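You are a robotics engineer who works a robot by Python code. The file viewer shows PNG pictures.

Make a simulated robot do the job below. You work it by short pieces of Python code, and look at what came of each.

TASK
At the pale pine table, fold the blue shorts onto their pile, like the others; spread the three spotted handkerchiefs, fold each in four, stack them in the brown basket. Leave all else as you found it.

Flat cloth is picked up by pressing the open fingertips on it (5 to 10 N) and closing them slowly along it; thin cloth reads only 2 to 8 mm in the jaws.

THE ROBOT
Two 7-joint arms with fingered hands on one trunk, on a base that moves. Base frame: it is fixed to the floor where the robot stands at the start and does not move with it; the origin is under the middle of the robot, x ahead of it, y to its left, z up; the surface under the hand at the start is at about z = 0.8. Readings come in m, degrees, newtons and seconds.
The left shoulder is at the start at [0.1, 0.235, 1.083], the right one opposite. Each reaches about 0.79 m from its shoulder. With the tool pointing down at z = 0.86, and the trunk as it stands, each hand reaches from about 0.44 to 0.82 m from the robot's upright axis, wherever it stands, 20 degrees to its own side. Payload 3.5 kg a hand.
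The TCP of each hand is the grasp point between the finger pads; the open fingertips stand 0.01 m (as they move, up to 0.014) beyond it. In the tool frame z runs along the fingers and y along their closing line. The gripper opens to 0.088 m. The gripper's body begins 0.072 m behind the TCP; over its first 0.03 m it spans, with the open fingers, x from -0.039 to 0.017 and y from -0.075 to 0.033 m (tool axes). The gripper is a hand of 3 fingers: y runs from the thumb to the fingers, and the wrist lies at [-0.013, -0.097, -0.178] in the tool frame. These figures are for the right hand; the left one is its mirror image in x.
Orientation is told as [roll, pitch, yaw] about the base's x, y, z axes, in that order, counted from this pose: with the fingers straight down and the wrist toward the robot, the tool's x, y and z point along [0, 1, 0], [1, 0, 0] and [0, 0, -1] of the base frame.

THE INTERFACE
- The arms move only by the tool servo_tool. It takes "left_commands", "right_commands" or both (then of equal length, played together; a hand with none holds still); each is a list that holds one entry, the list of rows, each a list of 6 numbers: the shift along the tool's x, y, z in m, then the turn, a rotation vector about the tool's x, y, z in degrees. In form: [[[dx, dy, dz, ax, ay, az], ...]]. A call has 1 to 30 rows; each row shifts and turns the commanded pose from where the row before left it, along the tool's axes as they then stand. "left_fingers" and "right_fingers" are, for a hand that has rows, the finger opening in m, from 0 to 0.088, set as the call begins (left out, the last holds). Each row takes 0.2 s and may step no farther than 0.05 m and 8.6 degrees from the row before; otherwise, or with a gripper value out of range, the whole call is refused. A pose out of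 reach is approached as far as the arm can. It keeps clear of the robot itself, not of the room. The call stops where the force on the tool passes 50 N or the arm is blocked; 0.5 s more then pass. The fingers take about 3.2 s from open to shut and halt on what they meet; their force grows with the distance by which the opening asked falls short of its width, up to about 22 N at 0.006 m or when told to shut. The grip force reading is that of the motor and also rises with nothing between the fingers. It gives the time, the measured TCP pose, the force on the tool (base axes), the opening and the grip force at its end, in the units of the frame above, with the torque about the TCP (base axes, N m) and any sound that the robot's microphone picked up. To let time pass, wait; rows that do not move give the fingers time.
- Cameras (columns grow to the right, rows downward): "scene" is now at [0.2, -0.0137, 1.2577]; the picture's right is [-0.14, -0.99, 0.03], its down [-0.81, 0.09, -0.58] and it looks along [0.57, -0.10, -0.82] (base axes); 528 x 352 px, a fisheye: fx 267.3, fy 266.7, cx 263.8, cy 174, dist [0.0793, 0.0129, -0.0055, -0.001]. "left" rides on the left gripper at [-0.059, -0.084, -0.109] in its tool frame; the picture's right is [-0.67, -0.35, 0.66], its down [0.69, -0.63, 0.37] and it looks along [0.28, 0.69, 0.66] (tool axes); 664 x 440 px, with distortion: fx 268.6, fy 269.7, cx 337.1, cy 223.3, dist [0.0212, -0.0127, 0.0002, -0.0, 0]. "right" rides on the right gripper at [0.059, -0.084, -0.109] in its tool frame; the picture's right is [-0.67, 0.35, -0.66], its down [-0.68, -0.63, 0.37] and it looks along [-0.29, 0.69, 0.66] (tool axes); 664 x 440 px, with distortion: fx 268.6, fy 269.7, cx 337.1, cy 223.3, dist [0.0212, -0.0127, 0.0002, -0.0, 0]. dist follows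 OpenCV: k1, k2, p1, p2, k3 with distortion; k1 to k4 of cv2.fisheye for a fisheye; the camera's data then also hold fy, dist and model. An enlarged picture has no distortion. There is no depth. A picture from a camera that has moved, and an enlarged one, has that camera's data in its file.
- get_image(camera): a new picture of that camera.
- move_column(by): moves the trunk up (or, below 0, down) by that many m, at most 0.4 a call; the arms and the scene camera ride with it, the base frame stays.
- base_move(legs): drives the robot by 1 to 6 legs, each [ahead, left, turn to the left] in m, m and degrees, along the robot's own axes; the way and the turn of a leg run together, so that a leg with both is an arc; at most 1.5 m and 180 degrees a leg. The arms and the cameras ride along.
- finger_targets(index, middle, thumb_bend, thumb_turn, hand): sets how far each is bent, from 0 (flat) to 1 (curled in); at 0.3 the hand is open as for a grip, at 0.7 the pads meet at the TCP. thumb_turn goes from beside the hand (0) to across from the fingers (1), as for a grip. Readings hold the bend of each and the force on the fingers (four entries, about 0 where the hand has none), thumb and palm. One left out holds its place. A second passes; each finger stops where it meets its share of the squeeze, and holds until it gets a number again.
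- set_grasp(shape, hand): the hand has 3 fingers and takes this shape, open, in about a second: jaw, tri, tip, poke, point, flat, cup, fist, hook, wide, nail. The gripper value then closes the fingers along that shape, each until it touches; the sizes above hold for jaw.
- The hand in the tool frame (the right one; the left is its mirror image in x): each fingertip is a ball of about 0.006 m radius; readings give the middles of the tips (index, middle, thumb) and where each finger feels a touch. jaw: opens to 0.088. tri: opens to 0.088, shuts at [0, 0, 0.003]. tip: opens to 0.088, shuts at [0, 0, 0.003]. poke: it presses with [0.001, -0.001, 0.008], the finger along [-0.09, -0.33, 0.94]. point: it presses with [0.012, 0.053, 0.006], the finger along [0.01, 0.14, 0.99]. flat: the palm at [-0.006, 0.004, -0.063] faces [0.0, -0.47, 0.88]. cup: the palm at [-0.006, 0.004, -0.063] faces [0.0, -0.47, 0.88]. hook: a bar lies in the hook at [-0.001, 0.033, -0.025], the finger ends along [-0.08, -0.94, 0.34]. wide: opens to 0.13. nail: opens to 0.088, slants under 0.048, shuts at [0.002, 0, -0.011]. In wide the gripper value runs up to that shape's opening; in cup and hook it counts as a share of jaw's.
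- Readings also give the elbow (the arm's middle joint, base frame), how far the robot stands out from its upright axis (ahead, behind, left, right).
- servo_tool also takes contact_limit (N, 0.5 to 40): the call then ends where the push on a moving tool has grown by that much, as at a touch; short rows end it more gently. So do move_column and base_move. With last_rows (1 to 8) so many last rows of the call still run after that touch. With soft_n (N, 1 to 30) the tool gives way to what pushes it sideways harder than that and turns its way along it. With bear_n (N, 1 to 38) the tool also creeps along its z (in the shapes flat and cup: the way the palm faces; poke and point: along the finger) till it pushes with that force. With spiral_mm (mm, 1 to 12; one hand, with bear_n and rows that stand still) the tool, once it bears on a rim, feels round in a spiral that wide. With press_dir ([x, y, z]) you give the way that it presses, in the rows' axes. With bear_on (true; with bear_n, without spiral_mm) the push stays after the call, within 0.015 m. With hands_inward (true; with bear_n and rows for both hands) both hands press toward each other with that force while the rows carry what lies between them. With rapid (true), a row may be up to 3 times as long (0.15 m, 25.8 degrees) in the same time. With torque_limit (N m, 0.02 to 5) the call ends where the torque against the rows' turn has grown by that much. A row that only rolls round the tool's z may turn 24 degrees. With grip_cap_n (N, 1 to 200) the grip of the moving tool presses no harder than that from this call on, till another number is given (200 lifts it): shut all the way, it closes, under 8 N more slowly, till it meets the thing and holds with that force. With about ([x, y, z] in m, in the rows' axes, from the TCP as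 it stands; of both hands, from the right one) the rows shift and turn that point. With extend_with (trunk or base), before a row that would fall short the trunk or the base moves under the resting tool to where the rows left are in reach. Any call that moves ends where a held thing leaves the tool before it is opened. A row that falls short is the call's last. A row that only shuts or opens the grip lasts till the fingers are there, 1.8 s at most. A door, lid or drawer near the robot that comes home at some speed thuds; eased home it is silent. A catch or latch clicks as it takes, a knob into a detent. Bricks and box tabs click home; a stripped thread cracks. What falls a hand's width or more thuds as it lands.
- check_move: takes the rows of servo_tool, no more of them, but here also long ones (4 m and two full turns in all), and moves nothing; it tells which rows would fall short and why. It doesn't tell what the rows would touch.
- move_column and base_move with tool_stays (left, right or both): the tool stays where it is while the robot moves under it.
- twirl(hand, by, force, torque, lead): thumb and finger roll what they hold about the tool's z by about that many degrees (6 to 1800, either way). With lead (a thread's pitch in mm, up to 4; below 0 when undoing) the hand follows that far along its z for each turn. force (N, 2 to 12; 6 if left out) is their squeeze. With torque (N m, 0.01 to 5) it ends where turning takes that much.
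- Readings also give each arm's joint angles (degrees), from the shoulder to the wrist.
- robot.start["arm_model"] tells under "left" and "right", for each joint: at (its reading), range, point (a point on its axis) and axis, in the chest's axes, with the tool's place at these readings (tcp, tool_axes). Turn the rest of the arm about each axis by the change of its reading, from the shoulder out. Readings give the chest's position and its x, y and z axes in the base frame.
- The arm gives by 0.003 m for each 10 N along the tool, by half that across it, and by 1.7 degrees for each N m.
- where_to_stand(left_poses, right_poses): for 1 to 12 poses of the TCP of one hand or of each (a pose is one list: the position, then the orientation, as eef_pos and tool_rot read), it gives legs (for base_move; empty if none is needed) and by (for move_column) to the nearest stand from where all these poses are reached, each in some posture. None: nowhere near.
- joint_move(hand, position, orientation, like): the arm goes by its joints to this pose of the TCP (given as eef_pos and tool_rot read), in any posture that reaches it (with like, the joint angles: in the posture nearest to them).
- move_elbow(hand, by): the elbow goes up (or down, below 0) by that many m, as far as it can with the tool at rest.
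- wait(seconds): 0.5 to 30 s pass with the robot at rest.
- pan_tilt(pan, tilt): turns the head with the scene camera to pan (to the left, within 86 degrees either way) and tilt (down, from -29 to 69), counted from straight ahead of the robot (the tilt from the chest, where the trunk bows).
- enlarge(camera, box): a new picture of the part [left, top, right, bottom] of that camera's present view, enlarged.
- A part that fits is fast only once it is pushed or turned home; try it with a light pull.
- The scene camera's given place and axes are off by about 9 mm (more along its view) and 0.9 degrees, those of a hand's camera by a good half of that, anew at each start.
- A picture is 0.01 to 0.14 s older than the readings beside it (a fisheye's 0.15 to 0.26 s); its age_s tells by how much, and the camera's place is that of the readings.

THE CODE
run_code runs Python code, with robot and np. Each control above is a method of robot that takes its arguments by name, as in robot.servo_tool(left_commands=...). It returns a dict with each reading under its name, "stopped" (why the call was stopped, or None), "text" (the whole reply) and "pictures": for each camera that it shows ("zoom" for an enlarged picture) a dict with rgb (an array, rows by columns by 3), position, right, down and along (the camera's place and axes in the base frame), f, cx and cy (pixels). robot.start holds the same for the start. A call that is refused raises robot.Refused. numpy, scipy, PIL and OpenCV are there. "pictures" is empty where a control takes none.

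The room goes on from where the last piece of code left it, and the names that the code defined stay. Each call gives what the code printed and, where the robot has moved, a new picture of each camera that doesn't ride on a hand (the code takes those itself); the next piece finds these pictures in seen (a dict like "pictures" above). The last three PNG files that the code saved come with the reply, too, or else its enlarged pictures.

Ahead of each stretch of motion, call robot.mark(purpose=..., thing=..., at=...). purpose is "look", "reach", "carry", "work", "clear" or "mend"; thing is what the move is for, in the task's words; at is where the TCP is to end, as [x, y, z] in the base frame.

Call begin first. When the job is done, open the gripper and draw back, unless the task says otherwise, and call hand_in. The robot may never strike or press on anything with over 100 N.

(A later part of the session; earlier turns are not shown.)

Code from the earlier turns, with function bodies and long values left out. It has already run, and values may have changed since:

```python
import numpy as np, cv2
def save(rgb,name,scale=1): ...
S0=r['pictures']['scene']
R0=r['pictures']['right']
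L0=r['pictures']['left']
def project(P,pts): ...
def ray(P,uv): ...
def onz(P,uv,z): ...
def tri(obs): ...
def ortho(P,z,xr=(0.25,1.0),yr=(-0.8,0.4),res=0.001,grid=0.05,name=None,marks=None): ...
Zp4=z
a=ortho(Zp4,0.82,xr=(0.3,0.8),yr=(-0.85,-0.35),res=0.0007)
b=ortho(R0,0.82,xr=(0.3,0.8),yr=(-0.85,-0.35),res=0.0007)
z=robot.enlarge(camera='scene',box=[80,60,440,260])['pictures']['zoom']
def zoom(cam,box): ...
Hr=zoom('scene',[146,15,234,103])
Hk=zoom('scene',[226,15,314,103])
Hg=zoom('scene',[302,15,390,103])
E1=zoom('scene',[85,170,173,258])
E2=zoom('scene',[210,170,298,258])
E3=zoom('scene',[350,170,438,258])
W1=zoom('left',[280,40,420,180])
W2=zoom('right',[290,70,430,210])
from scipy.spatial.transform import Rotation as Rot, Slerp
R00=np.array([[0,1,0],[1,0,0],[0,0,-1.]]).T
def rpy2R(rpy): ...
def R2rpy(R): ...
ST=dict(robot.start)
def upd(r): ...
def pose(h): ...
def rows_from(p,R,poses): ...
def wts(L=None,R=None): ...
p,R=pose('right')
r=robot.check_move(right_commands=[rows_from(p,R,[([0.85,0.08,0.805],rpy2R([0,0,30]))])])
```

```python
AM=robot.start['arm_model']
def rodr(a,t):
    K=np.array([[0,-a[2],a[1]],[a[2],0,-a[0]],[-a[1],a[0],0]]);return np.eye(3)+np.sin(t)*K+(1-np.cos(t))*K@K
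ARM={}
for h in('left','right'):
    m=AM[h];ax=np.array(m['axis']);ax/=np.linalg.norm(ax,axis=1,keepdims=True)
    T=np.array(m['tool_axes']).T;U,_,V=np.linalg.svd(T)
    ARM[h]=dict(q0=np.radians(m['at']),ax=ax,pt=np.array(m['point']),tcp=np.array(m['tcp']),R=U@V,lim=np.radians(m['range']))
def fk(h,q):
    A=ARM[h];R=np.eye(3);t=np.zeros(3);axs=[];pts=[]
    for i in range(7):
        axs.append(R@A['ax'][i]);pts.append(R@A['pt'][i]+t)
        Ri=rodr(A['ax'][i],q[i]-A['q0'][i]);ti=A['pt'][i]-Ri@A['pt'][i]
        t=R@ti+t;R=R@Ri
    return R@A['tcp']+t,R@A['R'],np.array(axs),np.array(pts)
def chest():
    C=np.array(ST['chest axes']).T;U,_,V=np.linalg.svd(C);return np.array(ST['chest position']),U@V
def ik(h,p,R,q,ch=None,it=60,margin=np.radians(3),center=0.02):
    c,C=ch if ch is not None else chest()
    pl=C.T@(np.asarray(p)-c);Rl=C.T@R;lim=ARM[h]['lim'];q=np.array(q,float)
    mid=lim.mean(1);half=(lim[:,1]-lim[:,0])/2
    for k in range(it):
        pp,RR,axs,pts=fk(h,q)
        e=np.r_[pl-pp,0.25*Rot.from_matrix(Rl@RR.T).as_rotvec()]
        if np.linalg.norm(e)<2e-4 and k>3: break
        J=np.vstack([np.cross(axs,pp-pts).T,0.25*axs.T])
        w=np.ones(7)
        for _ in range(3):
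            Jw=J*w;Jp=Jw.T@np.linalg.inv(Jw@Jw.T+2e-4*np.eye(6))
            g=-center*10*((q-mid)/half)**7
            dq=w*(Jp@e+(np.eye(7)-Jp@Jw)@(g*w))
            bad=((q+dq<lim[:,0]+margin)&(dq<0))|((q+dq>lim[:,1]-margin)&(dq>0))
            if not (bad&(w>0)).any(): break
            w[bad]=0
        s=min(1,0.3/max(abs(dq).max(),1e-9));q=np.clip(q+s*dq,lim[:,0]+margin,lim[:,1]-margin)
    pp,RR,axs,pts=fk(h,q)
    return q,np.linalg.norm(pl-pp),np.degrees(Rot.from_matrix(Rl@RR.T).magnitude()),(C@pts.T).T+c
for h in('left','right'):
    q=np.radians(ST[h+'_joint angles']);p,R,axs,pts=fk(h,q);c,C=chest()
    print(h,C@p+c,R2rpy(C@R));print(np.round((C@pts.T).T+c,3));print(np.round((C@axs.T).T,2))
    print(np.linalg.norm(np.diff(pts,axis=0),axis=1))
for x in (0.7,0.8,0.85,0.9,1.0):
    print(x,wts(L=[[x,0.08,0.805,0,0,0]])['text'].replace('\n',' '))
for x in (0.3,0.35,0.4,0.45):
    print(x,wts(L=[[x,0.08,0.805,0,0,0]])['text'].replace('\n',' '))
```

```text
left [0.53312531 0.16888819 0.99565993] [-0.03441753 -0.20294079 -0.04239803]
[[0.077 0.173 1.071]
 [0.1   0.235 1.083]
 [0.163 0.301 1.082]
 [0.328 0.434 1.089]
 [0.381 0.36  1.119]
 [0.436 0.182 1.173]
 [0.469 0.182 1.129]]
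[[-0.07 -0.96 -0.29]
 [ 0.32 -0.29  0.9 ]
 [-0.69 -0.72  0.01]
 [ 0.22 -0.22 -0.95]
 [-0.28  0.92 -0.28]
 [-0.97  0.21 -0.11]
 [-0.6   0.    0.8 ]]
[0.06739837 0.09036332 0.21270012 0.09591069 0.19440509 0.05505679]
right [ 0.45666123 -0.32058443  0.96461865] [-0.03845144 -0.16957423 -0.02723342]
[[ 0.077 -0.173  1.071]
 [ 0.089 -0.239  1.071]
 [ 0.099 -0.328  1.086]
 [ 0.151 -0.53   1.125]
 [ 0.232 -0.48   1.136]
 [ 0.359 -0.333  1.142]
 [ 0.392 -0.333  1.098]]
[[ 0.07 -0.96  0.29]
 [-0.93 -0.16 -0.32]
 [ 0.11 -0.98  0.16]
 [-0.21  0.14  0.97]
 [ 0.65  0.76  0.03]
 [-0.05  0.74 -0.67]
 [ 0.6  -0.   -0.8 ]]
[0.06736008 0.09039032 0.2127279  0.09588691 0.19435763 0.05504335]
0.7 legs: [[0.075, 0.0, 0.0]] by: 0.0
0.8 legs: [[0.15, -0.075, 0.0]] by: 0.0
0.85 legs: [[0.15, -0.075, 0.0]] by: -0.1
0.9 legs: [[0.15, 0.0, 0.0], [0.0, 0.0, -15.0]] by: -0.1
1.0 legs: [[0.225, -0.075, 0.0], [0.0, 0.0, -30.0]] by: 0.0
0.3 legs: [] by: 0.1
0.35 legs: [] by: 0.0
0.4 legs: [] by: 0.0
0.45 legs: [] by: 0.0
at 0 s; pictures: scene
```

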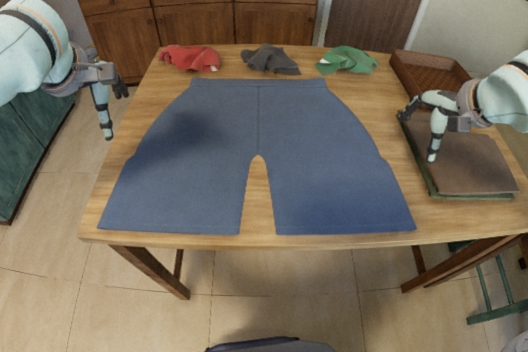

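```python
def zoom_at(cam,P,X,half):
    uv=project(P,X)[0];H,W=P['rgb'].shape[:2]
    u=np.clip(uv[0],half,W-half);v=np.clip(uv[1],half,H-half)
    return zoom(cam,[u-half,v-half,u+half,v+half])
def patch(Z,X,size=200,up=2):
    # crop about the projection of X; ticks each 20 px of the source
    uv=project(Z,X)[0];o=np.round(uv-size/2).astype(int)
    M=np.float32([[up,0,-up*o[0]+(up-1)/2],[0,up,-up*o[1]+(up-1)/2]])
    im=cv2.warpAffine(np.ascontiguousarray(Z['rgb']).astype(np.uint8),M,(size*up,size*up),flags=cv2.INTER_CUBIC)
    cv2.drawMarker(im,tuple(int(round(a)) for a in (uv-o)*up+(up-1)/2),(255,0,255),cv2.MARKER_CROSS,8,1)
    return im,o
class Sheet:
    def __init__(s,cols=4,size=150,up=2): s.items=[];s.cols=cols;s.size=size;s.up=up
    def add(s,name,Z,X):
        im,o=patch(Z,X,s.size,s.up);cv2.putText(im,'%d %s'%(len(s.items),name),(4,14),cv2.FONT_HERSHEY_SIMPLEX,0.45,(255,255,0),1);s.items.append((name,Z,o,im))
    def save(s,fn):
        n=s.size*s.up;rows=(len(s.items)+s.cols-1)//s.cols;out=np.zeros((rows*n,s.cols*n,3),np.uint8)
        for i,it in enumerate(s.items): out[(i//s.cols)*n:(i//s.cols+1)*n,(i%s.cols)*n:(i%s.cols+1)*n]=it[3]
        save(out,fn)
    def pick(s,x,y):
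        n=s.size*s.up;i=int(y//n)*s.cols+int(x//n);name,Z,o,_=s.items[i]
        return name,Z,(np.array([x%n,y%n])-(s.up-1)/2)/s.up+o
def tips(h):
    p,R=pose(h);return p+np.array(ST[h+'_fingertips'])@R.T
LM={'crotch':([0.58,-0.065,0.797],'slr'),'seam':([0.825,-0.097,0.8],'slr'),'wl':([0.85,0.1,0.8],'sl'),'wr':([0.805,-0.297,0.8],'sr'),
'red':([0.95,0.07,0.83],'sl'),'gray':([0.875,-0.235,0.8],'sr'),'green':([0.868,-0.305,0.8],'sr'),'tfl':([1.122,0.23,0.797],'sl'),'pile':([0.415,-0.43,0.805],'sr'),
'thL':(tips('left')[2],'sl'),'thR':(tips('right')[2],'sr'),'ixL':(tips('left')[0],'sl'),'ixR':(tips('right')[0],'sr')}
CAM0={'s':('scene',S0,44),'l':('left',L0,56),'r':('right',R0,56)}
sh=Sheet(cols=5)
for n,(X,cs) in LM.items():
    for c in cs:
        cam,P,half=CAM0[c];Z=zoom_at(cam,P,X,half);Z['cam']=cam;sh.add(n+'_'+c,Z,X)
sh.save('z1.png')
```

```text
at 0 s; pictures: z1.png
```

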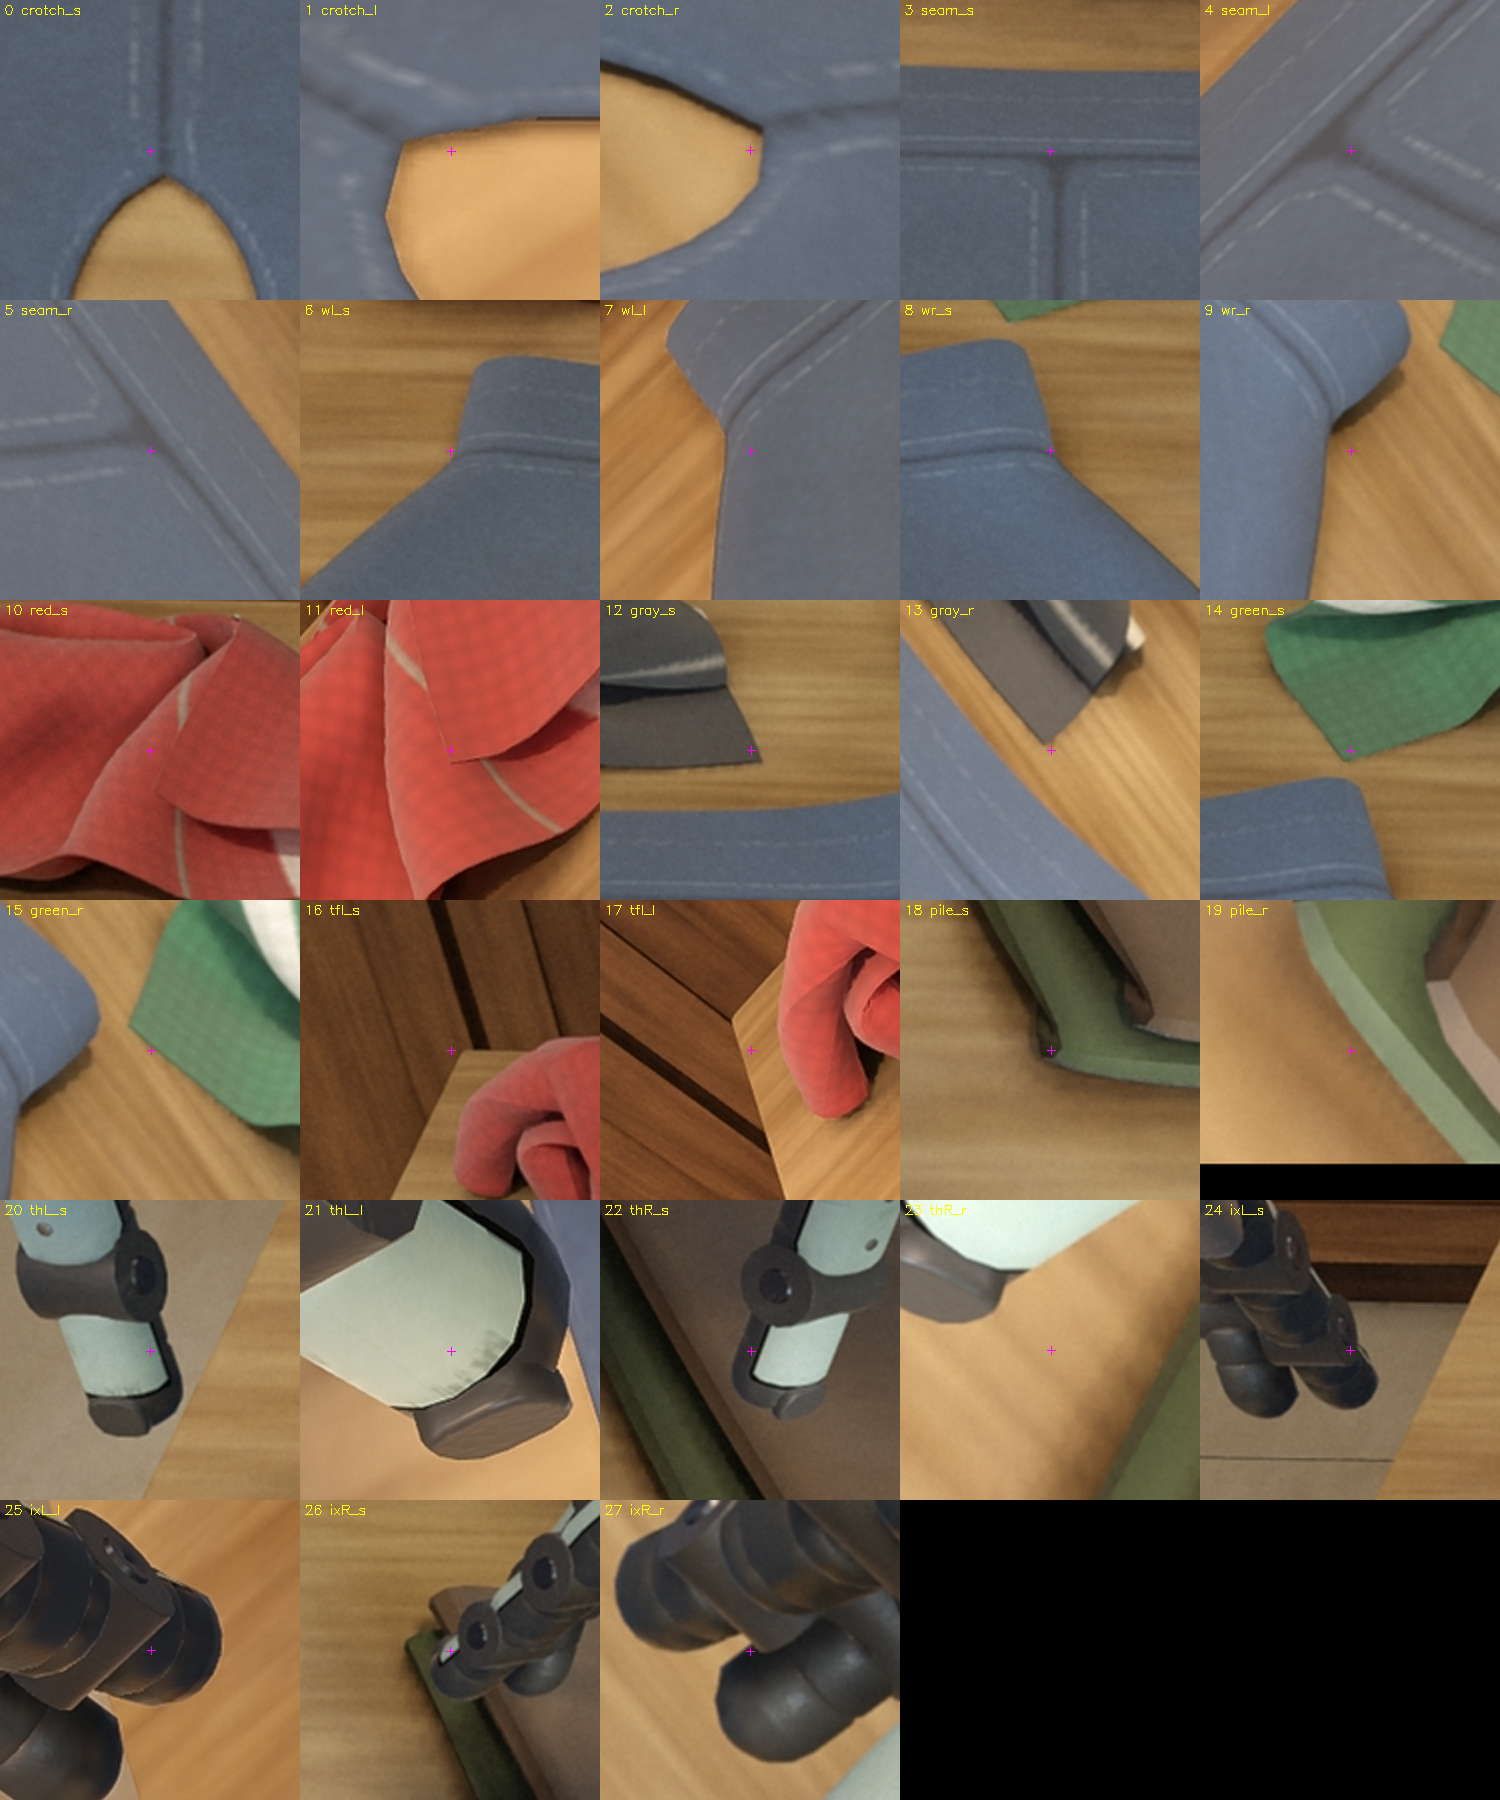

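```python
from scipy.optimize import least_squares
CAL={'scene':np.zeros(6),'left':np.zeros(6),'right':np.zeros(6)}
def corr(P,cam=None,c=None):
    cam=cam or P['cam'];c=CAL[cam] if c is None else c
    A=np.stack([P['right'],P['down'],P['along']],1);U,_,V=np.linalg.svd(A);A=U@V
    B=A@Rot.from_rotvec(c[3:]).as_matrix();Q=dict(P);Q['raw']=P;Q['cam']=cam
    Q['position']=P['position']+A@c[:3];Q['right'],Q['down'],Q['along']=B.T
    return Q
OBS=[] # (landmark key, raw picture, uv, sigma px)
def addobs(key,sheet,pts,sig=1.0):
    for xy in pts:
        n,Z,uv=sheet.pick(*xy);OBS.append((key,Z.get('raw',Z),uv,sig))
addobs('crotch',sh,[(165,177),(404,143),(763,130)]);addobs('seam',sh,[(1057,158),(1333,152),(137,432)],2)
addobs('wl',sh,[(457,452),(726,432)],4);addobs('wr',sh,[(1053,455),(1331,425)],4)
addobs('red',sh,[(156,792),(452,764)]);addobs('gray',sh,[(762,763),(1047,744)]);addobs('green',sh,[(1345,762),(129,1026)])
addobs('tfl',sh,[(464,1050),(732,1018)]);addobs('pile',sh,[(1133,1022),(1426,983)],2)
KNOWN={'ixL':tips('left')[0],'mdL':tips('left')[1],'thL':tips('left')[2],'ixR':tips('right')[0],'mdR':tips('right')[1],'thR':tips('right')[2]}
addobs('ixL',sh,[(1343,1378)],5);addobs('mdL',sh,[(1265,1385)],5);addobs('ixL',sh,[(155,1640)],10);addobs('mdL',sh,[(55,1745)],10)
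addobs('ixR',sh,[(460,1670)],5);addobs('mdR',sh,[(545,1667)],5);addobs('ixR',sh,[(675,1590)],10);addobs('mdR',sh,[(778,1700)],10)
addobs('thL',sh,[(133,1388)],6);addobs('thR',sh,[(775,1383)],6)
PLANE={'crotch':(0.002,0.001),'seam':(0.004,0.002),'gray':(0.002,0.002),'green':(0.002,0.003),'tfl':(0,0.0005)}
ZT_PRIOR=[0.8,0.02]
def bundle(verbose=True):
    keys=sorted({o[0] for o in OBS if o[0] not in KNOWN});cams=['scene','left','right']
    X0=[tri([(corr(o[1]),o[2]) for o in OBS if o[0]==k])[0] for k in keys]
    sg={'scene':np.r_[.005,.005,.009,np.radians([.6,.6,.6])],'left':np.r_[.003,.003,.005,np.radians([.35]*3)],'right':np.r_[.003,.003,.005,np.radians([.35]*3)]}
    def res(x):
        cal=dict(zip(cams,x[:18].reshape(3,6)));zt=x[18];X=dict(zip(keys,x[19:].reshape(-1,3)));X.update(KNOWN);r=[]
        for k,Z,uv,s in OBS: r+=list((project(corr(Z,c=cal[Z['cam']]),X[k])[0]-uv)/s)
        for c in cams: r+=list(cal[c]/sg[c])
        for k,(dz,s) in PLANE.items(): r.append((X[k][2]-zt-dz)/s)
        r.append((zt-ZT_PRIOR[0])/ZT_PRIOR[1]);return np.array(r)
    s=least_squares(res,np.r_[np.concatenate([CAL[c] for c in cams]),0.8,np.ravel(X0)],x_scale=0.01,loss='soft_l1',f_scale=2)
    for i,c in enumerate(cams): CAL[c]=s.x[6*i:6*i+6]
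    if verbose:
        for c in cams: print(c,np.round(CAL[c][:3]*1000,1),np.round(np.degrees(CAL[c][3:]),2))
        print('zt',s.x[18],'cost',s.cost);r=res(s.x)
        print([(o[0],o[1]['cam'][0],tuple(np.round(r[2*i:2*i+2],1))) for i,o in enumerate(OBS) if abs(r[2*i:2*i+2]).max()>1.5])
    return dict(zip(keys,np.round(s.x[19:].reshape(-1,3),4))),s.x[18]
np.set_printoptions(precision=4,suppress=True,linewidth=150)
X,ZT=bundle();print(X)
S0['cam']='scene';L0['cam']='left';R0['cam']='right'
a=ortho(corr(S0),ZT+0.002,xr=(0.25,1.15),yr=(-0.85,0.4),name='o.png')
b=ortho(corr(L0),ZT+0.002,xr=(0.25,1.15),yr=(-0.85,0.4),grid=0);c=ortho(corr(R0),ZT+0.002,xr=(0.25,1.15),yr=(-0.85,0.4),grid=0)
m=b.copy();m[:,470:]=c[:,470:];save(cv2.addWeighted(a,0.5,m,0.5,0),'o2.png')
save(zoom('scene',[190,252,350,352])['rgb'],'z2.png')
```

```text
scene [ 1.4 -3.   4.8] [ 0.41 -0.31  0.18]
left [-1.3  0.3 -1. ] [-0.14  0.27 -0.19]
right [ 4.8  4.8 -2.5] [-0.08  0.23 -0.17]
zt 0.7928506984138629 cost 11.54033035472217
[('seam', 's', (np.float64(-0.2), np.float64(3.2)))]
{'crotch': array([ 0.5846, -0.0667,  0.7946]), 'gray': array([ 0.8888, -0.2398,  0.7945]), 'green': array([ 0.8818, -0.3056,  0.7944]), 'pile': array([ 0.4194, -0.4351,  0.8215]), 'red': array([0.9616, 0.0716, 0.8194]), 'seam': array([ 0.8311, -0.0975,  0.7983]), 'tfl': array([1.152 , 0.2319, 0.7929]), 'wl': array([0.8656, 0.1007, 0.7967]), 'wr': array([ 0.8151, -0.2982,  0.7971])}
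at 0 s; pictures: o.png, o2.png, z2.png
```

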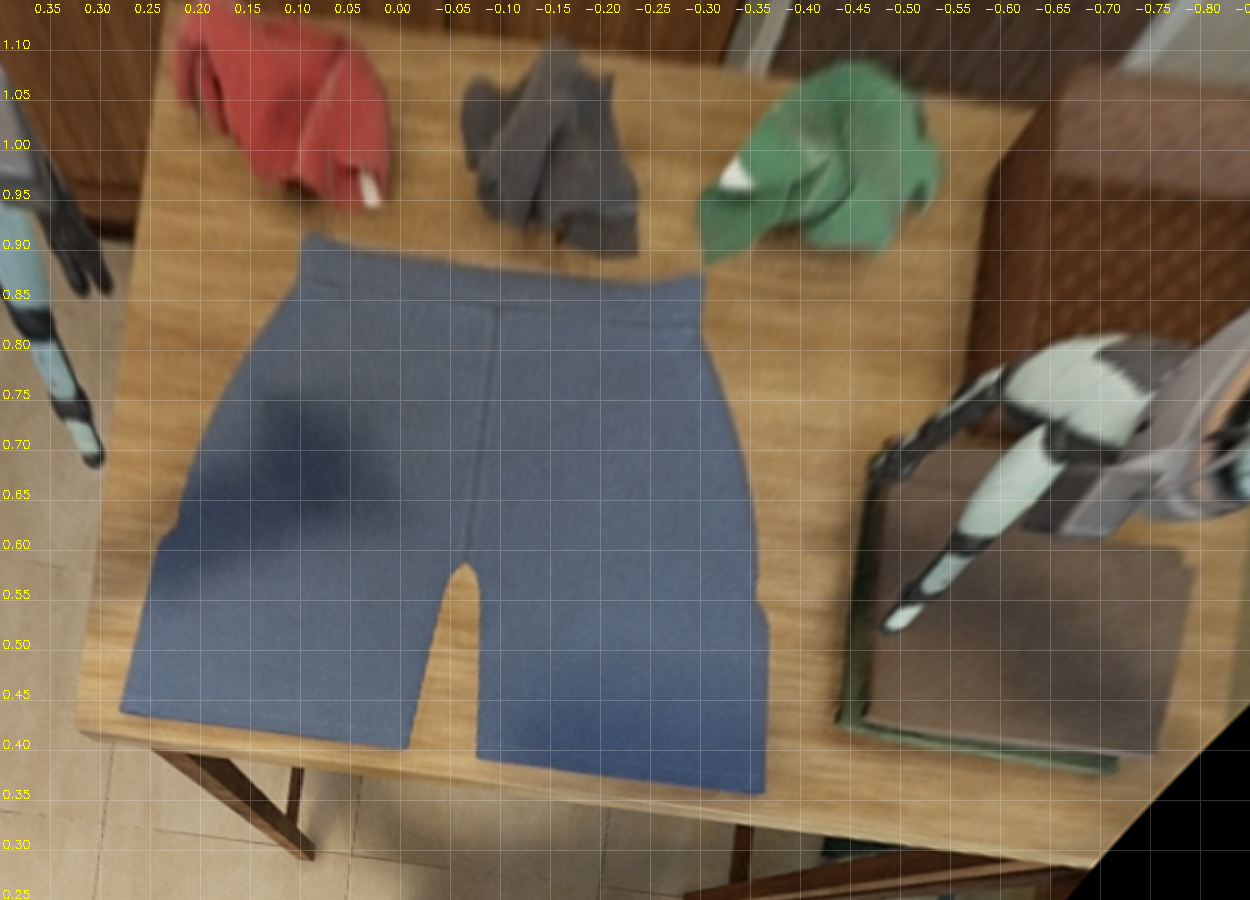

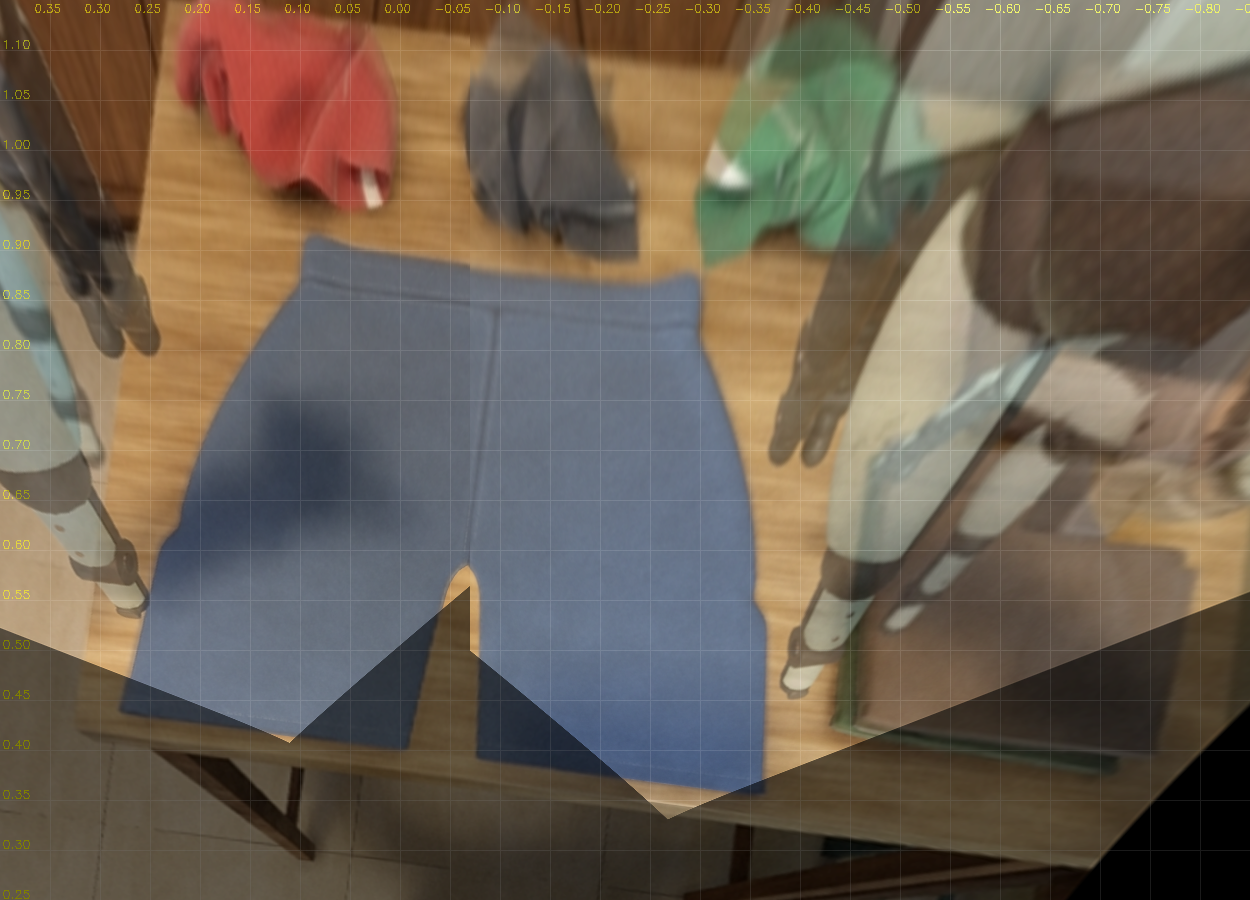

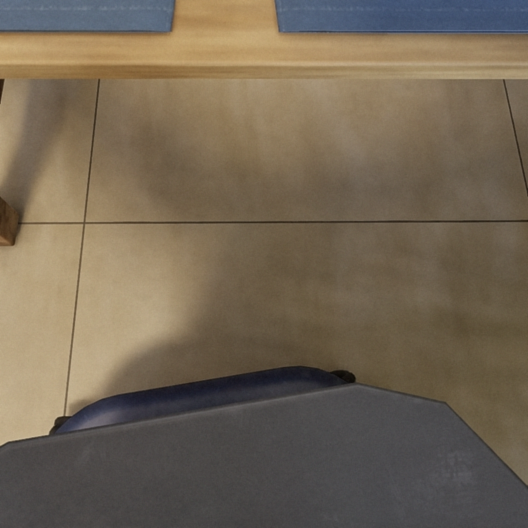

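```python
TH=np.radians(-7.15);O=np.array([0.5846,-0.0667]);EU=np.array([np.cos(TH),np.sin(TH),0]);EV=np.array([-np.sin(TH),np.cos(TH),0]);EZ=np.array([0,0,1.])
def T(u,v,h=0): return np.r_[O,ZT]+u*EU+v*EV+h*EZ
def Ti(p):
    d=np.asarray(p,float)-np.r_[O,ZT];return np.stack([d@EU,d@EV,d@EZ],-1)
RT=np.stack([EU,EV,EZ],1)
def ori(psi=0,ru=0,rv=0):
    # yaw psi in the table frame, then lean: ru>0 fingers point to the left (+v), rv>0 fingers point ahead (+u)
    return RT@Rot.from_rotvec(np.radians([ru,-rv,0])).as_matrix()@Rot.from_euler('z',psi,degrees=True).as_matrix()@R00
Sc=corr(S0)
for n,uv in dict(legL=(470,748),legL2=(475,730),legR=(1005,730),legR2=(1065,717),chair=(1168,808),chair2=(1320,775),cabinet=(25,560),cabinet2=(187,260),obj=(1122,625)).items():
    print(n,Ti(onz(Sc,np.array(uv)/2.5,0))[0])
print('base',Ti([0,0,0]))
p,R=pose('left')
for (y,z,yaw) in [(0.0,0.81,-90),(0.0,0.9,-90),(0.0,1.0,-90),(0.1,1.0,-90),(0.1,0.9,-90),(-0.1,0.81,-90),(0.25,0.81,-90),(0.0,0.81,-45),(0.0,1.0,-45),(0.2,0.81,0)]:
    path=[([0.45,y,z],rpy2R([0,0,yaw]))]+[([x,y,z],rpy2R([0,0,yaw])) for x in np.arange(0.43,0.2,-0.02)]
    r=robot.check_move(left_commands=[rows_from(p,R,path)]);print(y,z,yaw,r['text'][:210])
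```

```text
legL [-0.188   0.3149 -0.7929]
legL2 [-0.154   0.3087 -0.7929]
legR [-0.188  -0.7059 -0.7929]
legR2 [-0.1783 -0.8496 -0.7929]
chair [-0.3999 -1.0512 -0.7929]
chair2 [-0.4255 -1.5314 -0.7929]
cabinet [ 0.1211  1.5535 -0.7929]
cabinet2 [ 1.2313  1.5402 -0.7929]
obj [ 0.0045 -1.061  -0.7929]
base [-0.5884 -0.0066 -0.7929]
0.0 0.81 -90 left hand would fall short: row 12, 13 (row 12: joint 4 at its end (1 is at the shoulder); short by 0.018 m and 0.0 degrees; the last pose is in reach with the trunk moved by 0.05 m; with extend_with the robot 
0.0 0.9 -90 left hand would fall short: row 10, 11, 12, 13 (row 10: joint 4 at its end (1 is at the shoulder); short by 0.008 m and 0.0 degrees; the last pose is in reach with the trunk moved by 0.1 m; with extend_with the
0.0 1.0 -90 left hand would fall short: row 11, 12, 13 (row 11: joint 4 at its end (1 is at the shoulder); short by 0.006 m and 0.0 degrees; the last pose is in reach with the trunk moved by 0.15 m; with extend_with the ro
0.1 1.0 -90 left hand would fall short: row 9, 10, 11, 12, 13 (row 9: joint 4 at its end (1 is at the shoulder); short by 0.008 m and 0.0 degrees; the last pose is in reach with the trunk moved by -0.15 m; with extend_with
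0.1 0.9 -90 left hand would fall short: row 8, 9, 10, 11, 12, 13 (row 8: joint 4 at its end (1 is at the shoulder); short by 0.005 m and 0.0 degrees; the last pose is in reach with the trunk moved by 0.15 m; with extend_wi
-0.1 0.81 -90 every row is in reach
left fingertips at the last pose, as now bent (base frame): [[0.204, -0.148, 0.81], [0.218, -0.149, 0.809], [0.209, -0.049, 0.81]]
0.25 0.81 -90 left hand would fall short: row 12, 13 (row 12: joint 1, 4 at its end (1 is at the shoulder); short by 0.006 m and 0.0 degrees; the last pose is in reach with the trunk moved by 0.05 m; with extend_with the rob
0.0 0.81 -45 left hand would fall short: row 9, 10, 11, 12, 13 (row 9: joint 4 at its end (1 is at the shoulder); short by 0.007 m and 0.0 degrees; the last pose is in reach with the trunk moved by 0.1 m; with extend_with t
0.0 1.0 -45 left hand would fall short: row 8, 9, 10, 11, 12, 13 (row 8: joint 4 at its end (1 is at the shoulder); short by 0.005 m and 0.0 degrees; the last pose is in reach with the trunk moved by 0.25 m; with extend_wi
0.2 0.81 0 left hand would fall short: row 4, 5, 6, 7, 8, 9, 10, 11, 12, 13 (row 4: joint 4 at its end (1 is at the shoulder); short by 0.016 m and 0.0 degrees; the last pose is in reach with the trunk moved by 0.15 m; wi
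at 0 s; pictures: scene
```

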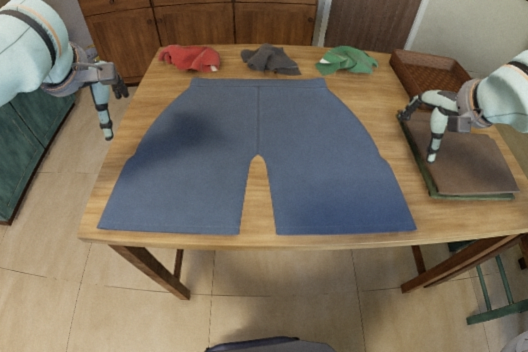

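```python
p,R=pose('left')
for (y,z,yaw,ru) in [(-0.05,0.78,-90,0),(-0.05,0.70,-90,0),(0.0,0.75,-90,-40),(0.0,0.65,-90,-40),(-0.15,0.9,-90,0),(-0.15,1.0,-90,0)]:
    path=[([0.40,y,z],rpy2R([ru,0,0])@R00.T@rpy2R([0,0,yaw]))]
    path+=[([x,y,z],path[0][1]) for x in np.arange(0.30,0.0,-0.02)]
    r=robot.check_move(left_commands=[rows_from(p,R,path)]);print(y,z,yaw,r['text'][:200].split('\n')[0])
C0=(np.array(robot.start['chest position']),chest()[1].copy())
def chest_at(bu,bv,hd,ref=None):
    # chest pose for a base at table coords (bu,bv), heading hd in the table frame
    c,C=ref or C0;Rz=Rot.from_euler('z',np.degrees(TH)+hd,degrees=True).as_matrix();b=T(bu,bv);b[2]=0
    return b+Rz@c,Rz@C
def interp(keys,step=0.03,ang=6):
    out=[]
    for (p0,R0_),(p1,R1_) in zip(keys[:-1],keys[1:]):
        a=np.degrees(Rot.from_matrix(R0_.T@R1_).magnitude());n=max(1,int(np.ceil(max(np.linalg.norm(p1-p0)/step,a/ang))))
        w=Rot.from_matrix(R0_.T@R1_).as_rotvec()
        for t in np.arange(1,n+1)/n: out.append((p0+(p1-p0)*t,R0_@Rot.from_rotvec(w*t).as_matrix()))
    return out
def track(h,keys,ch,q,show=True,tag=''):
    res=[]
    for k0,k1 in zip(keys[:-1],keys[1:]):
        em=0;am=0
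        for p_,R_ in interp([k0,k1]):
            q,e,a,pts=ik(h,p_,R_,q,ch,it=25);em=max(em,e);am=max(am,a)
        res.append((q,pts))
        if show: print(tag,h[0],'err %.3f %.0f'%(em,am),np.round(np.degrees(q)),'elb',np.round(Ti(pts[3]),2),'wr',np.round(Ti(pts[5]),2),'sw %.2f'%np.linalg.norm(pts[5]-pts[1]))
    return q,res
def carried(h,ch):
    q=np.radians(ST[h+'_joint angles']);p,R,_,_=fk(h,q);return q,(ch[1]@p+ch[0],ch[1]@R)
for bu,bv,hd,D in [(-0.47,0.0,15,0.27)]:
    ch1=chest_at(bu,bv,hd);ch2=chest_at(bu,bv-D,hd)
    for h,u,L,psi,H,tl in (('left',-0.155,0.305,-90,0.19,40),('right',0.245,0.19,30,0.09,40),('right',0.245,0.19,60,0.09,30)):
        q,k0=carried(h,ch1)
        q,_=track(h,[k0,(T(u,L,0.06),ori(psi)),(T(u,L,0.01),ori(psi)),(T(u,D/2,H),ori(psi,tl/2))],ch1,q)
        q,_=track(h,[(T(u,-D/2,H),ori(psi,tl/2)),(T(u,-L,0.02),ori(psi,tl))],ch2,q)
```

```text
-0.05 0.78 -90 left hand would fall short: row 9, 10, 11, 12, 13, 14, 15, 16 (row 9: the arm would meet the robot's body; short by 0.02 m and 0.0 degrees; no clear posture reaches the last pose from here; it does wi
-0.05 0.7 -90 left hand would fall short: row 10, 11, 12, 13, 14, 15, 16 (row 10: the arm would meet the robot's body; short by 0.021 m and 0.0 degrees; no clear posture reaches the last pose from here; it does wit
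0.0 0.75 -90 left hand would fall short: row 15, 16 (row 15: the arm would meet the robot's body; short by 0.019 m and 0.0 degrees; no clear posture reaches the last pose from here; it does with the base -0.1 m ah
0.0 0.65 -90 left hand would fall short: row 6, 7, 8, 9, 10, 11, 12, 13, 14, 15, 16 (row 6: the arm would meet the robot's body; short by 0.015 m and 0.0 degrees; no clear posture reaches the last pose from here; 
-0.15 0.9 -90 left hand would fall short: row 7, 8, 9, 10, 11, 12, 13, 14, 15, 16 (row 7: the arm would meet the robot's body; short by 0.009 m and 0.0 degrees; no clear posture reaches the last pose from here; it 
-0.15 1.0 -90 left hand would fall short: row 6, 7, 8, 9, 10, 11, 12, 13, 14, 15, 16 (row 6: the arm would meet the robot's body; short by 0.011 m and 0.0 degrees; no clear posture reaches the last pose from here; 
 l err 0.000 0 [ 40.  71. -24. 121. 135. -94. -28.] elb [-0.39  0.54  0.2 ] wr [-0.14  0.4   0.24] sw 0.34
 l err 0.000 0 [ 35.  66. -26. 119. 128. -92. -32.] elb [-0.4   0.53  0.17] wr [-0.14  0.4   0.19] sw 0.35
 l err 0.000 0 [  99.   51.  -57.  126.  137. -100.   25.] elb [-0.2   0.44  0.33] wr [-0.14  0.17  0.39] sw 0.32
 l err 0.000 0 [105.   3. -85.  94. 117. -97.  37.] elb [-0.13 -0.06  0.28] wr [-0.14 -0.35  0.22] sw 0.44
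 r err 0.001 0 [ 105.   14.  -99.   28.  -96.   51. -167.] elb [-0.04 -0.06  0.28] wr [0.17 0.13 0.24] sw 0.58
 r err 0.003 0 [  99.   10. -100.   22.  -94.   46. -169.] elb [-0.05 -0.05  0.25] wr [0.16 0.13 0.19] sw 0.59
 r err 0.000 0 [ 103.   41.  -99.   64.  -97.   27. -142.] elb [-0.01 -0.19  0.32] wr [0.17 0.02 0.24] sw 0.53
 r err 0.001 0 [  70.   45.  -63.   67.  -90.   16. -169.] elb [-0.04 -0.54  0.18] wr [ 0.17 -0.35  0.12] sw 0.52
 r err 0.033 12 [ 105.   30. -100.   58. -100.   33. -167.] elb [-0.02 -0.14  0.31] wr [0.14 0.09 0.22] sw 0.54
 r err 0.033 11 [ 100.   27. -100.   54. -102.   30. -167.] elb [-0.02 -0.13  0.28] wr [0.14 0.09 0.18] sw 0.55
 r err 0.035 15 [ 109.   46. -109.   69.  -81.   13. -167.] elb [-0.01 -0.21  0.35] wr [ 0.17 -0.02  0.24] sw 0.52
 r err 0.035 15 [ 100.   38. -128.   50. -117.  -41.  -92.] elb [-0.01 -0.46  0.28] wr [ 0.21 -0.36  0.13] sw 0.56
at 0 s; pictures: scene
```

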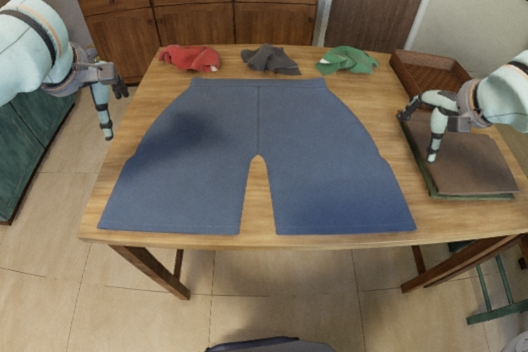

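```python
def flip(q):
    q=np.array(q,float);q[4]=(q[4]+2*np.pi)%(2*np.pi)-np.pi;q[5]=-q[5];q[6]=(q[6]+2*np.pi)%(2*np.pi)-np.pi;return q
for h in('left','right'):
    q=np.radians(ST[h+'_joint angles']);a=fk(h,q);b=fk(h,flip(q));print(h,np.degrees(flip(q)),np.linalg.norm(a[0]-b[0]),np.degrees(Rot.from_matrix(a[1].T@b[1]).magnitude()))
for h,s in(('left',1),('right',-1)):
    print(h)
    for (x,y) in [(0.45,0.15),(0.65,0.15),(0.7,-0.05),(0.45,-0.1),(0.6,0.4)]:
        line=''
        for yaw in (45,0,-45,-90):
            q0=np.radians([60,65,-35,95,100,-80,60] if h=='left' else [60,65,-35,95,-100,80,-120])
            lim=ARM[h]['lim'].copy();ARM[h]['lim'][4:]=np.radians([-900,900])
            q,e,a,_=ik(h,[x,s*y,0.81],rpy2R([0,0,s*yaw]),q0,C0,it=100);ARM[h]['lim']=lim
            line+=' | %4d %s %.2f'%(yaw,np.round(np.degrees(q[4:])).astype(int),e)
        print((x,y),line)
```

```text
left [ 83.7  64.5 -45.9 118.2 -79.5 113.8 -75.8] 0.22905696272076012 99.0859010201895
right [ 33.1  99.3  -7.9 131.3  51.6 -81.   31.2] 0.16806562892907045 75.81436946972566
left
(0.45, 0.15)  |   45 [  63 -196  150] 0.00 |    0 [  48 -137   71] 0.00 |  -45 [ 76 -75  43] 0.00 |  -90 [115 -86 -15] 0.00
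(0.65, 0.15)  |   45 [  74 -118  136] 0.00 |    0 [ 64 -85  79] 0.00 |  -45 [ 89 -73   9] 0.00 |  -90 [ 119 -101  -45] 0.00
(0.7, -0.05)  |   45 [ 88 -93 133] 0.04 |    0 [ 60 -72  73] 0.00 |  -45 [ 83 -60  -1] 0.00 |  -90 [150 -59 -52] 0.04
(0.45, -0.1)  |   45 [ 115 -134  192] 0.00 |    0 [  78 -120  141] 0.00 |  -45 [ 64 -94  70] 0.00 |  -90 [ 93 -80   7] 0.00
(0.6, 0.4)  |   45 [ 70 -97 112] 0.00 |    0 [ 77 -65  46] 0.00 |  -45 [114 -79 -22] 0.00 |  -90 [ 133 -122  -60] 0.00
right
(0.45, 0.15)  |   45 [-201  155 -115] 0.00 |    0 [-175   99 -118] 0.00 |  -45 [-141   63 -167] 0.00 |  -90 [-104   73 -241] 0.00
(0.65, 0.15)  |   45 [-159  103 -105] 0.00 |    0 [-153   74 -136] 0.00 |  -45 [-117   61 -204] 0.00 |  -90 [ -98   90 -283] 0.00
(0.7, -0.05)  |   45 [-149   94 -102] 0.04 |    0 [-144   68 -141] 0.00 |  -45 [-114   56 -211] 0.00 |  -90 [ -67   49 -251] 0.06
(0.45, -0.1)  |   45 [-170  138  -91] 0.00 |    0 [-178  116 -115] 0.00 |  -45 [-157   76 -141] 0.00 |  -90 [-119   65 -210] 0.00
(0.6, 0.4)  |   45 [-158   88 -115] 0.00 |    0 [-131   56 -161] 0.00 |  -45 [ -95   68 -244] 0.00 |  -90 [ -97  111 -320] 0.00
at 0 s; pictures: none, as the robot has not moved
```

```python
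q,e,a,_=ik('right',[0.65,-0.15,0.81],rpy2R([0,0,0]),np.radians([60,65,-35,95,-64,-85,-79]),C0,it=100);print(np.degrees(q),e,a)
QN={'left':np.radians([60,65,-35,95,64,-85,79]),'right':q}
def segd(a,b,c,d):
    t=np.linspace(0,1,12)[:,None];A=a+(b-a)*t;B=c+(d-c)*t
    return np.linalg.norm(A[:,None]-B[None],axis=2).min()
def armgap(pl,pr,tl,tr):
    L=[pl[1],pl[3],pl[5],tl];Rr=[pr[1],pr[3],pr[5],tr]
    return min(segd(L[i],L[i+1],Rr[j],Rr[j+1]) for i in range(3) for j in range(3))
for bu,bv,hd,D,psr in [(-0.47,0.0,12,0.27,45),(-0.47,0.0,12,0.27,75),(-0.47,0.03,7,0.27,45),(-0.46,0.05,0,0.28,40)]:
    print(bu,bv,hd,D,psr)
    ch1=chest_at(bu,bv,hd);ch2=chest_at(bu,bv-D,hd);out={}
    for h,u,L,psi,H,tl,rv in (('left',-0.155,0.305,-90,0.19,40,0),('right',0.245,0.19,psr,0.09,30,10)):
        q,_,_,_=ik(h,T(u,L,0.06),ori(psi,0,rv),QN[h],ch1,it=100)
        k1=[(T(u,L,0.06),ori(psi,0,rv)),(T(u,L,0.01),ori(psi,0,rv)),(T(u,D/2,H),ori(psi,tl/2,rv))];k2=[(T(u,-D/2,H),ori(psi,tl/2,rv)),(T(u,-L,0.02),ori(psi,tl,rv))]
        q,r1=track(h,k1,ch1,q);q,r2=track(h,k2,ch2,q);out[h]=[(x[1],k[0]) for x,k in zip(r1+r2,k1[1:]+k2[1:])]
    print('gaps',[round(armgap(a[0],b[0],a[1],b[1]),3) for a,b in zip(out['left'],out['right'])])
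```

```text
[ 109.3757   47.6377 -115.2169   86.0594 -129.9193   46.7766 -108.1408] 2.9868033769938722e-05 0.009488606750921539
-0.47 0.0 12 0.27 45
 l err 0.000 0 [  24.   59.  -11.  121.  128. -105.  -25.] elb [-0.4   0.51  0.12] wr [-0.14  0.4   0.19] sw 0.34
 l err 0.000 0 [  95.   53.  -53.  129.  138. -103.   29.] elb [-0.19  0.44  0.32] wr [-0.14  0.17  0.39] sw 0.31
 l err 0.000 0 [103.   6. -85.  97. 116. -99.  41.] elb [-0.12 -0.06  0.27] wr [-0.14 -0.35  0.22] sw 0.43
 r err 0.009 2 [ 104.   13. -115.   38.  -91.   26. -160.] elb [-0.05 -0.08  0.28] wr [0.14 0.11 0.17] sw 0.57
 r err 0.001 0 [ 106.   36. -104.   62.  -94.   17. -155.] elb [-0.02 -0.19  0.32] wr [0.16 0.02 0.23] sw 0.53
 r err 0.000 0 [  92.   42. -103.   64. -108.  -10. -131.] elb [-0.02 -0.51  0.26] wr [ 0.16 -0.34  0.12] sw 0.53
gaps [np.float64(0.383), np.float64(0.317), np.float64(0.164)]
-0.47 0.0 12 0.27 75
 l err 0.000 0 [  24.   59.  -11.  121.  128. -105.  -25.] elb [-0.4   0.51  0.12] wr [-0.14  0.4   0.19] sw 0.34
 l err 0.000 0 [  95.   53.  -53.  129.  138. -103.   29.] elb [-0.19  0.44  0.32] wr [-0.14  0.17  0.39] sw 0.31
 l err 0.000 0 [103.   6. -85.  97. 116. -99.  41.] elb [-0.12 -0.06  0.27] wr [-0.14 -0.35  0.22] sw 0.43
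 r err 0.038 18 [ 102.   25. -113.   59. -141.    5. -125.] elb [-0.03 -0.14  0.28] wr [0.12 0.05 0.14] sw 0.54
 r err 0.036 15 [ 113.   26. -134.   42. -141.  -39.  -80.] elb [-0.03 -0.14  0.33] wr [ 0.2  -0.    0.23] sw 0.57
 r err 0.000 0 [  95.   34. -117.   42. -129.  -46. -104.] elb [-0.02 -0.47  0.26] wr [ 0.21 -0.36  0.12] sw 0.57
gaps [np.float64(0.39), np.float64(0.309), np.float64(0.138)]
-0.47 0.03 7 0.27 45
 l err 0.000 0 [ 18.  62.  -9. 127. 124. -97. -24.] elb [-0.39  0.54  0.13] wr [-0.14  0.4   0.19] sw 0.31
 l err 0.000 0 [  96.   53.  -52.  131.  137. -103.   36.] elb [-0.15  0.44  0.32] wr [-0.14  0.17  0.39] sw 0.29
 l err 0.000 0 [103.   6. -84.  95. 117. -99.  44.] elb [-0.1  -0.07  0.27] wr [-0.14 -0.35  0.22] sw 0.44
 r err 0.019 6 [ 104.   15. -109.   47. -115.   26. -142.] elb [-0.05 -0.1   0.28] wr [0.12 0.1  0.16] sw 0.56
 r err 0.012 6 [ 103.   32.  -96.   58.  -91.   21. -169.] elb [-0.04 -0.18  0.3 ] wr [0.15 0.02 0.23] sw 0.54
 r err 0.005 2 [  99.   35. -117.   58. -106.  -20. -118.] elb [-0.04 -0.48  0.28] wr [ 0.16 -0.34  0.12] sw 0.54
gaps [np.float64(0.371), np.float64(0.309), np.float64(0.143)]
-0.46 0.05 0 0.28 40
 l err 0.108 19 [   4.   46.   10.  135.  127. -119.  -10.] elb [-0.38  0.51  0.07] wr [-0.14  0.4   0.19] sw 0.28
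 l err 0.021 4 [  87.   53.  -41.  138.  140. -113.   52.] elb [-0.1   0.44  0.29] wr [-0.14  0.17  0.39] sw 0.26
 l err 0.000 0 [  98.   11.  -82.  101.  116. -105.   54.] elb [-0.07 -0.07  0.25] wr [-0.14 -0.35  0.22] sw 0.42
 r err 0.018 4 [ 107.    3. -119.   36.  -91.   23. -152.] elb [-0.08 -0.07  0.27] wr [0.12 0.11 0.17] sw 0.58
 r err 0.012 3 [ 104.   23.  -95.   52.  -91.   24. -168.] elb [-0.06 -0.16  0.3 ] wr [0.15 0.03 0.23] sw 0.55
 r err 0.008 3 [  88.   31.  -88.   59.  -87.    4. -169.] elb [-0.07 -0.51  0.23] wr [ 0.14 -0.33  0.13] sw 0.54
gaps [np.float64(0.367), np.float64(0.294), np.float64(0.153)]
at 0 s; pictures: none, as the robot has not moved
```

```python
def wrist_solutions(h,q,n=30):
    # same elbow, other wrist branch
    p,R,_,_=fk(h,q);out=[]
    rng=np.random.default_rng(0)
    for i in range(n):
        x0=rng.uniform(-3,3,3)
        s=least_squares(lambda x:Rot.from_matrix(fk(h,np.r_[q[:4],x])[1].T@R).as_rotvec(),x0)
        if s.cost<1e-8:
            x=(s.x+np.pi)%(2*np.pi)-np.pi
            if not any(np.allclose(x,o,atol=0.02) for o in out): out.append(x)
    return [(np.round(np.degrees(x)),round(float(np.linalg.norm(fk(h,np.r_[q[:4],x])[0]-p)),3)) for x in out]
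for h in('left','right'):
    print(h,wrist_solutions(h,np.radians(ST[h+'_joint angles']),10))
    A=ARM[h];print(np.degrees(np.arccos([A['ax'][i]@A['ax'][i+1] for i in range(6)])),'flange axis in tool',A['R'].T@A['ax'][6],'w',A['R'].T@(A['pt'][5]-A['tcp']))
rng=np.random.default_rng(1)
for h,s in(('left',1),('right',-1)):
    for yaw in(0,-60):
        sols=[]
        for i in range(25):
            lim=ARM[h]['lim'];q0=np.r_[np.radians([60,65,-35,95]),rng.uniform(lim[4:,0],lim[4:,1])]
            q,e,a,pts=ik(h,[0.65,s*0.15,0.81],rpy2R([0,0,s*yaw]),q0,C0,it=100)
            if e<0.002 and a<1: sols.append((np.round(np.degrees(q)).astype(int),np.round(pts[3],2)))
        sols.sort(key=lambda x:x[0][5]);print(h,yaw,len(sols))
        for x in sols[::3]: print('   ',x)
```

```text
left [(array([ 100., -114.,  104.]), 0.0), (array([-154.,  114., -151.]), 0.0)]
[90.0018 90.0011 89.9994 90.0001 59.9905 59.9873] flange axis in tool [-0.     -0.6018 -0.7987] w [ 0.0126 -0.0969 -0.1779]
right [(array([ 98., -81.,  77.]), 0.0), (array([-128.,   81., -149.]), 0.0)]
[89.9997 89.9998 89.9999 89.9985 59.9907 59.9933] flange axis in tool [-0.      0.6018  0.7987] w [-0.0127 -0.0969 -0.1778]
left 0 13
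    (array([  56,   23,  -19,   85,   49, -101,   63]), array([0.32, 0.3 , 0.89]))
    (array([ 67,  41, -46,  86,  62, -88,  77]), array([0.35, 0.36, 0.96]))
    (array([ 78,  48, -65,  86,  67, -77,  83]), array([0.36, 0.37, 1.01]))
    (array([ 91,  51, -86,  86,  71, -65,  89]), array([0.37, 0.37, 1.07]))
    (array([  94,   51,  -90,   86, -142,   63, -124]), array([0.37, 0.37, 1.08]))
left -60 13
    (array([ 62,  25, -11,  66,  86, -98, -11]), array([0.34, 0.31, 0.92]))
    (array([ 68,  40, -38,  67, 101, -78, -12]), array([0.35, 0.36, 0.96]))
    (array([ 85,  50, -77,  67, 124, -53, -22]), array([0.37, 0.38, 1.05]))
    (array([  99,   50, -104,   67,  -53,   40,  122]), array([0.38, 0.36, 1.1 ]))
    (array([ 69,  -4,  41,  67, 145, 122,  70]), array([0.34, 0.17, 0.91]))
right 0 19
    (array([  56,   24,  -20,   85,   49, -101,   63]), array([ 0.32, -0.3 ,  0.89]))
    (array([ 66,  39, -44,  86,  61, -89,  76]), array([ 0.35, -0.36,  0.95]))
    (array([ 74,  46, -59,  86,  66, -81,  81]), array([ 0.36, -0.37,  1.  ]))
    (array([ 80,  49, -69,  86,  68, -75,  85]), array([ 0.36, -0.37,  1.03]))
    (array([ 104,   49, -107,   86, -134,   52, -113]), array([ 0.38, -0.35,  1.12]))
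    (array([  92,   51,  -88,   86, -143,   64, -125]), array([ 0.37, -0.37,  1.08]))
    (array([ 55,  -7,  16,  85, 134, 103, 147]), array([ 0.3 , -0.17,  0.86]))
right -60 10
    (array([  61,   22,   -6,   66,   83, -101,  -11]), array([ 0.34, -0.3 ,  0.91]))
    (array([ 66,  37, -32,  66,  98, -82, -11]), array([ 0.35, -0.35,  0.95]))
    (array([ 81,  49, -68,  67, 119, -58, -19]), array([ 0.36, -0.38,  1.03]))
    (array([  99,   51, -103,   67,  -54,   40,  123]), array([ 0.38, -0.36,  1.1 ]))
at 0 s; pictures: none, as the robot has not moved
```

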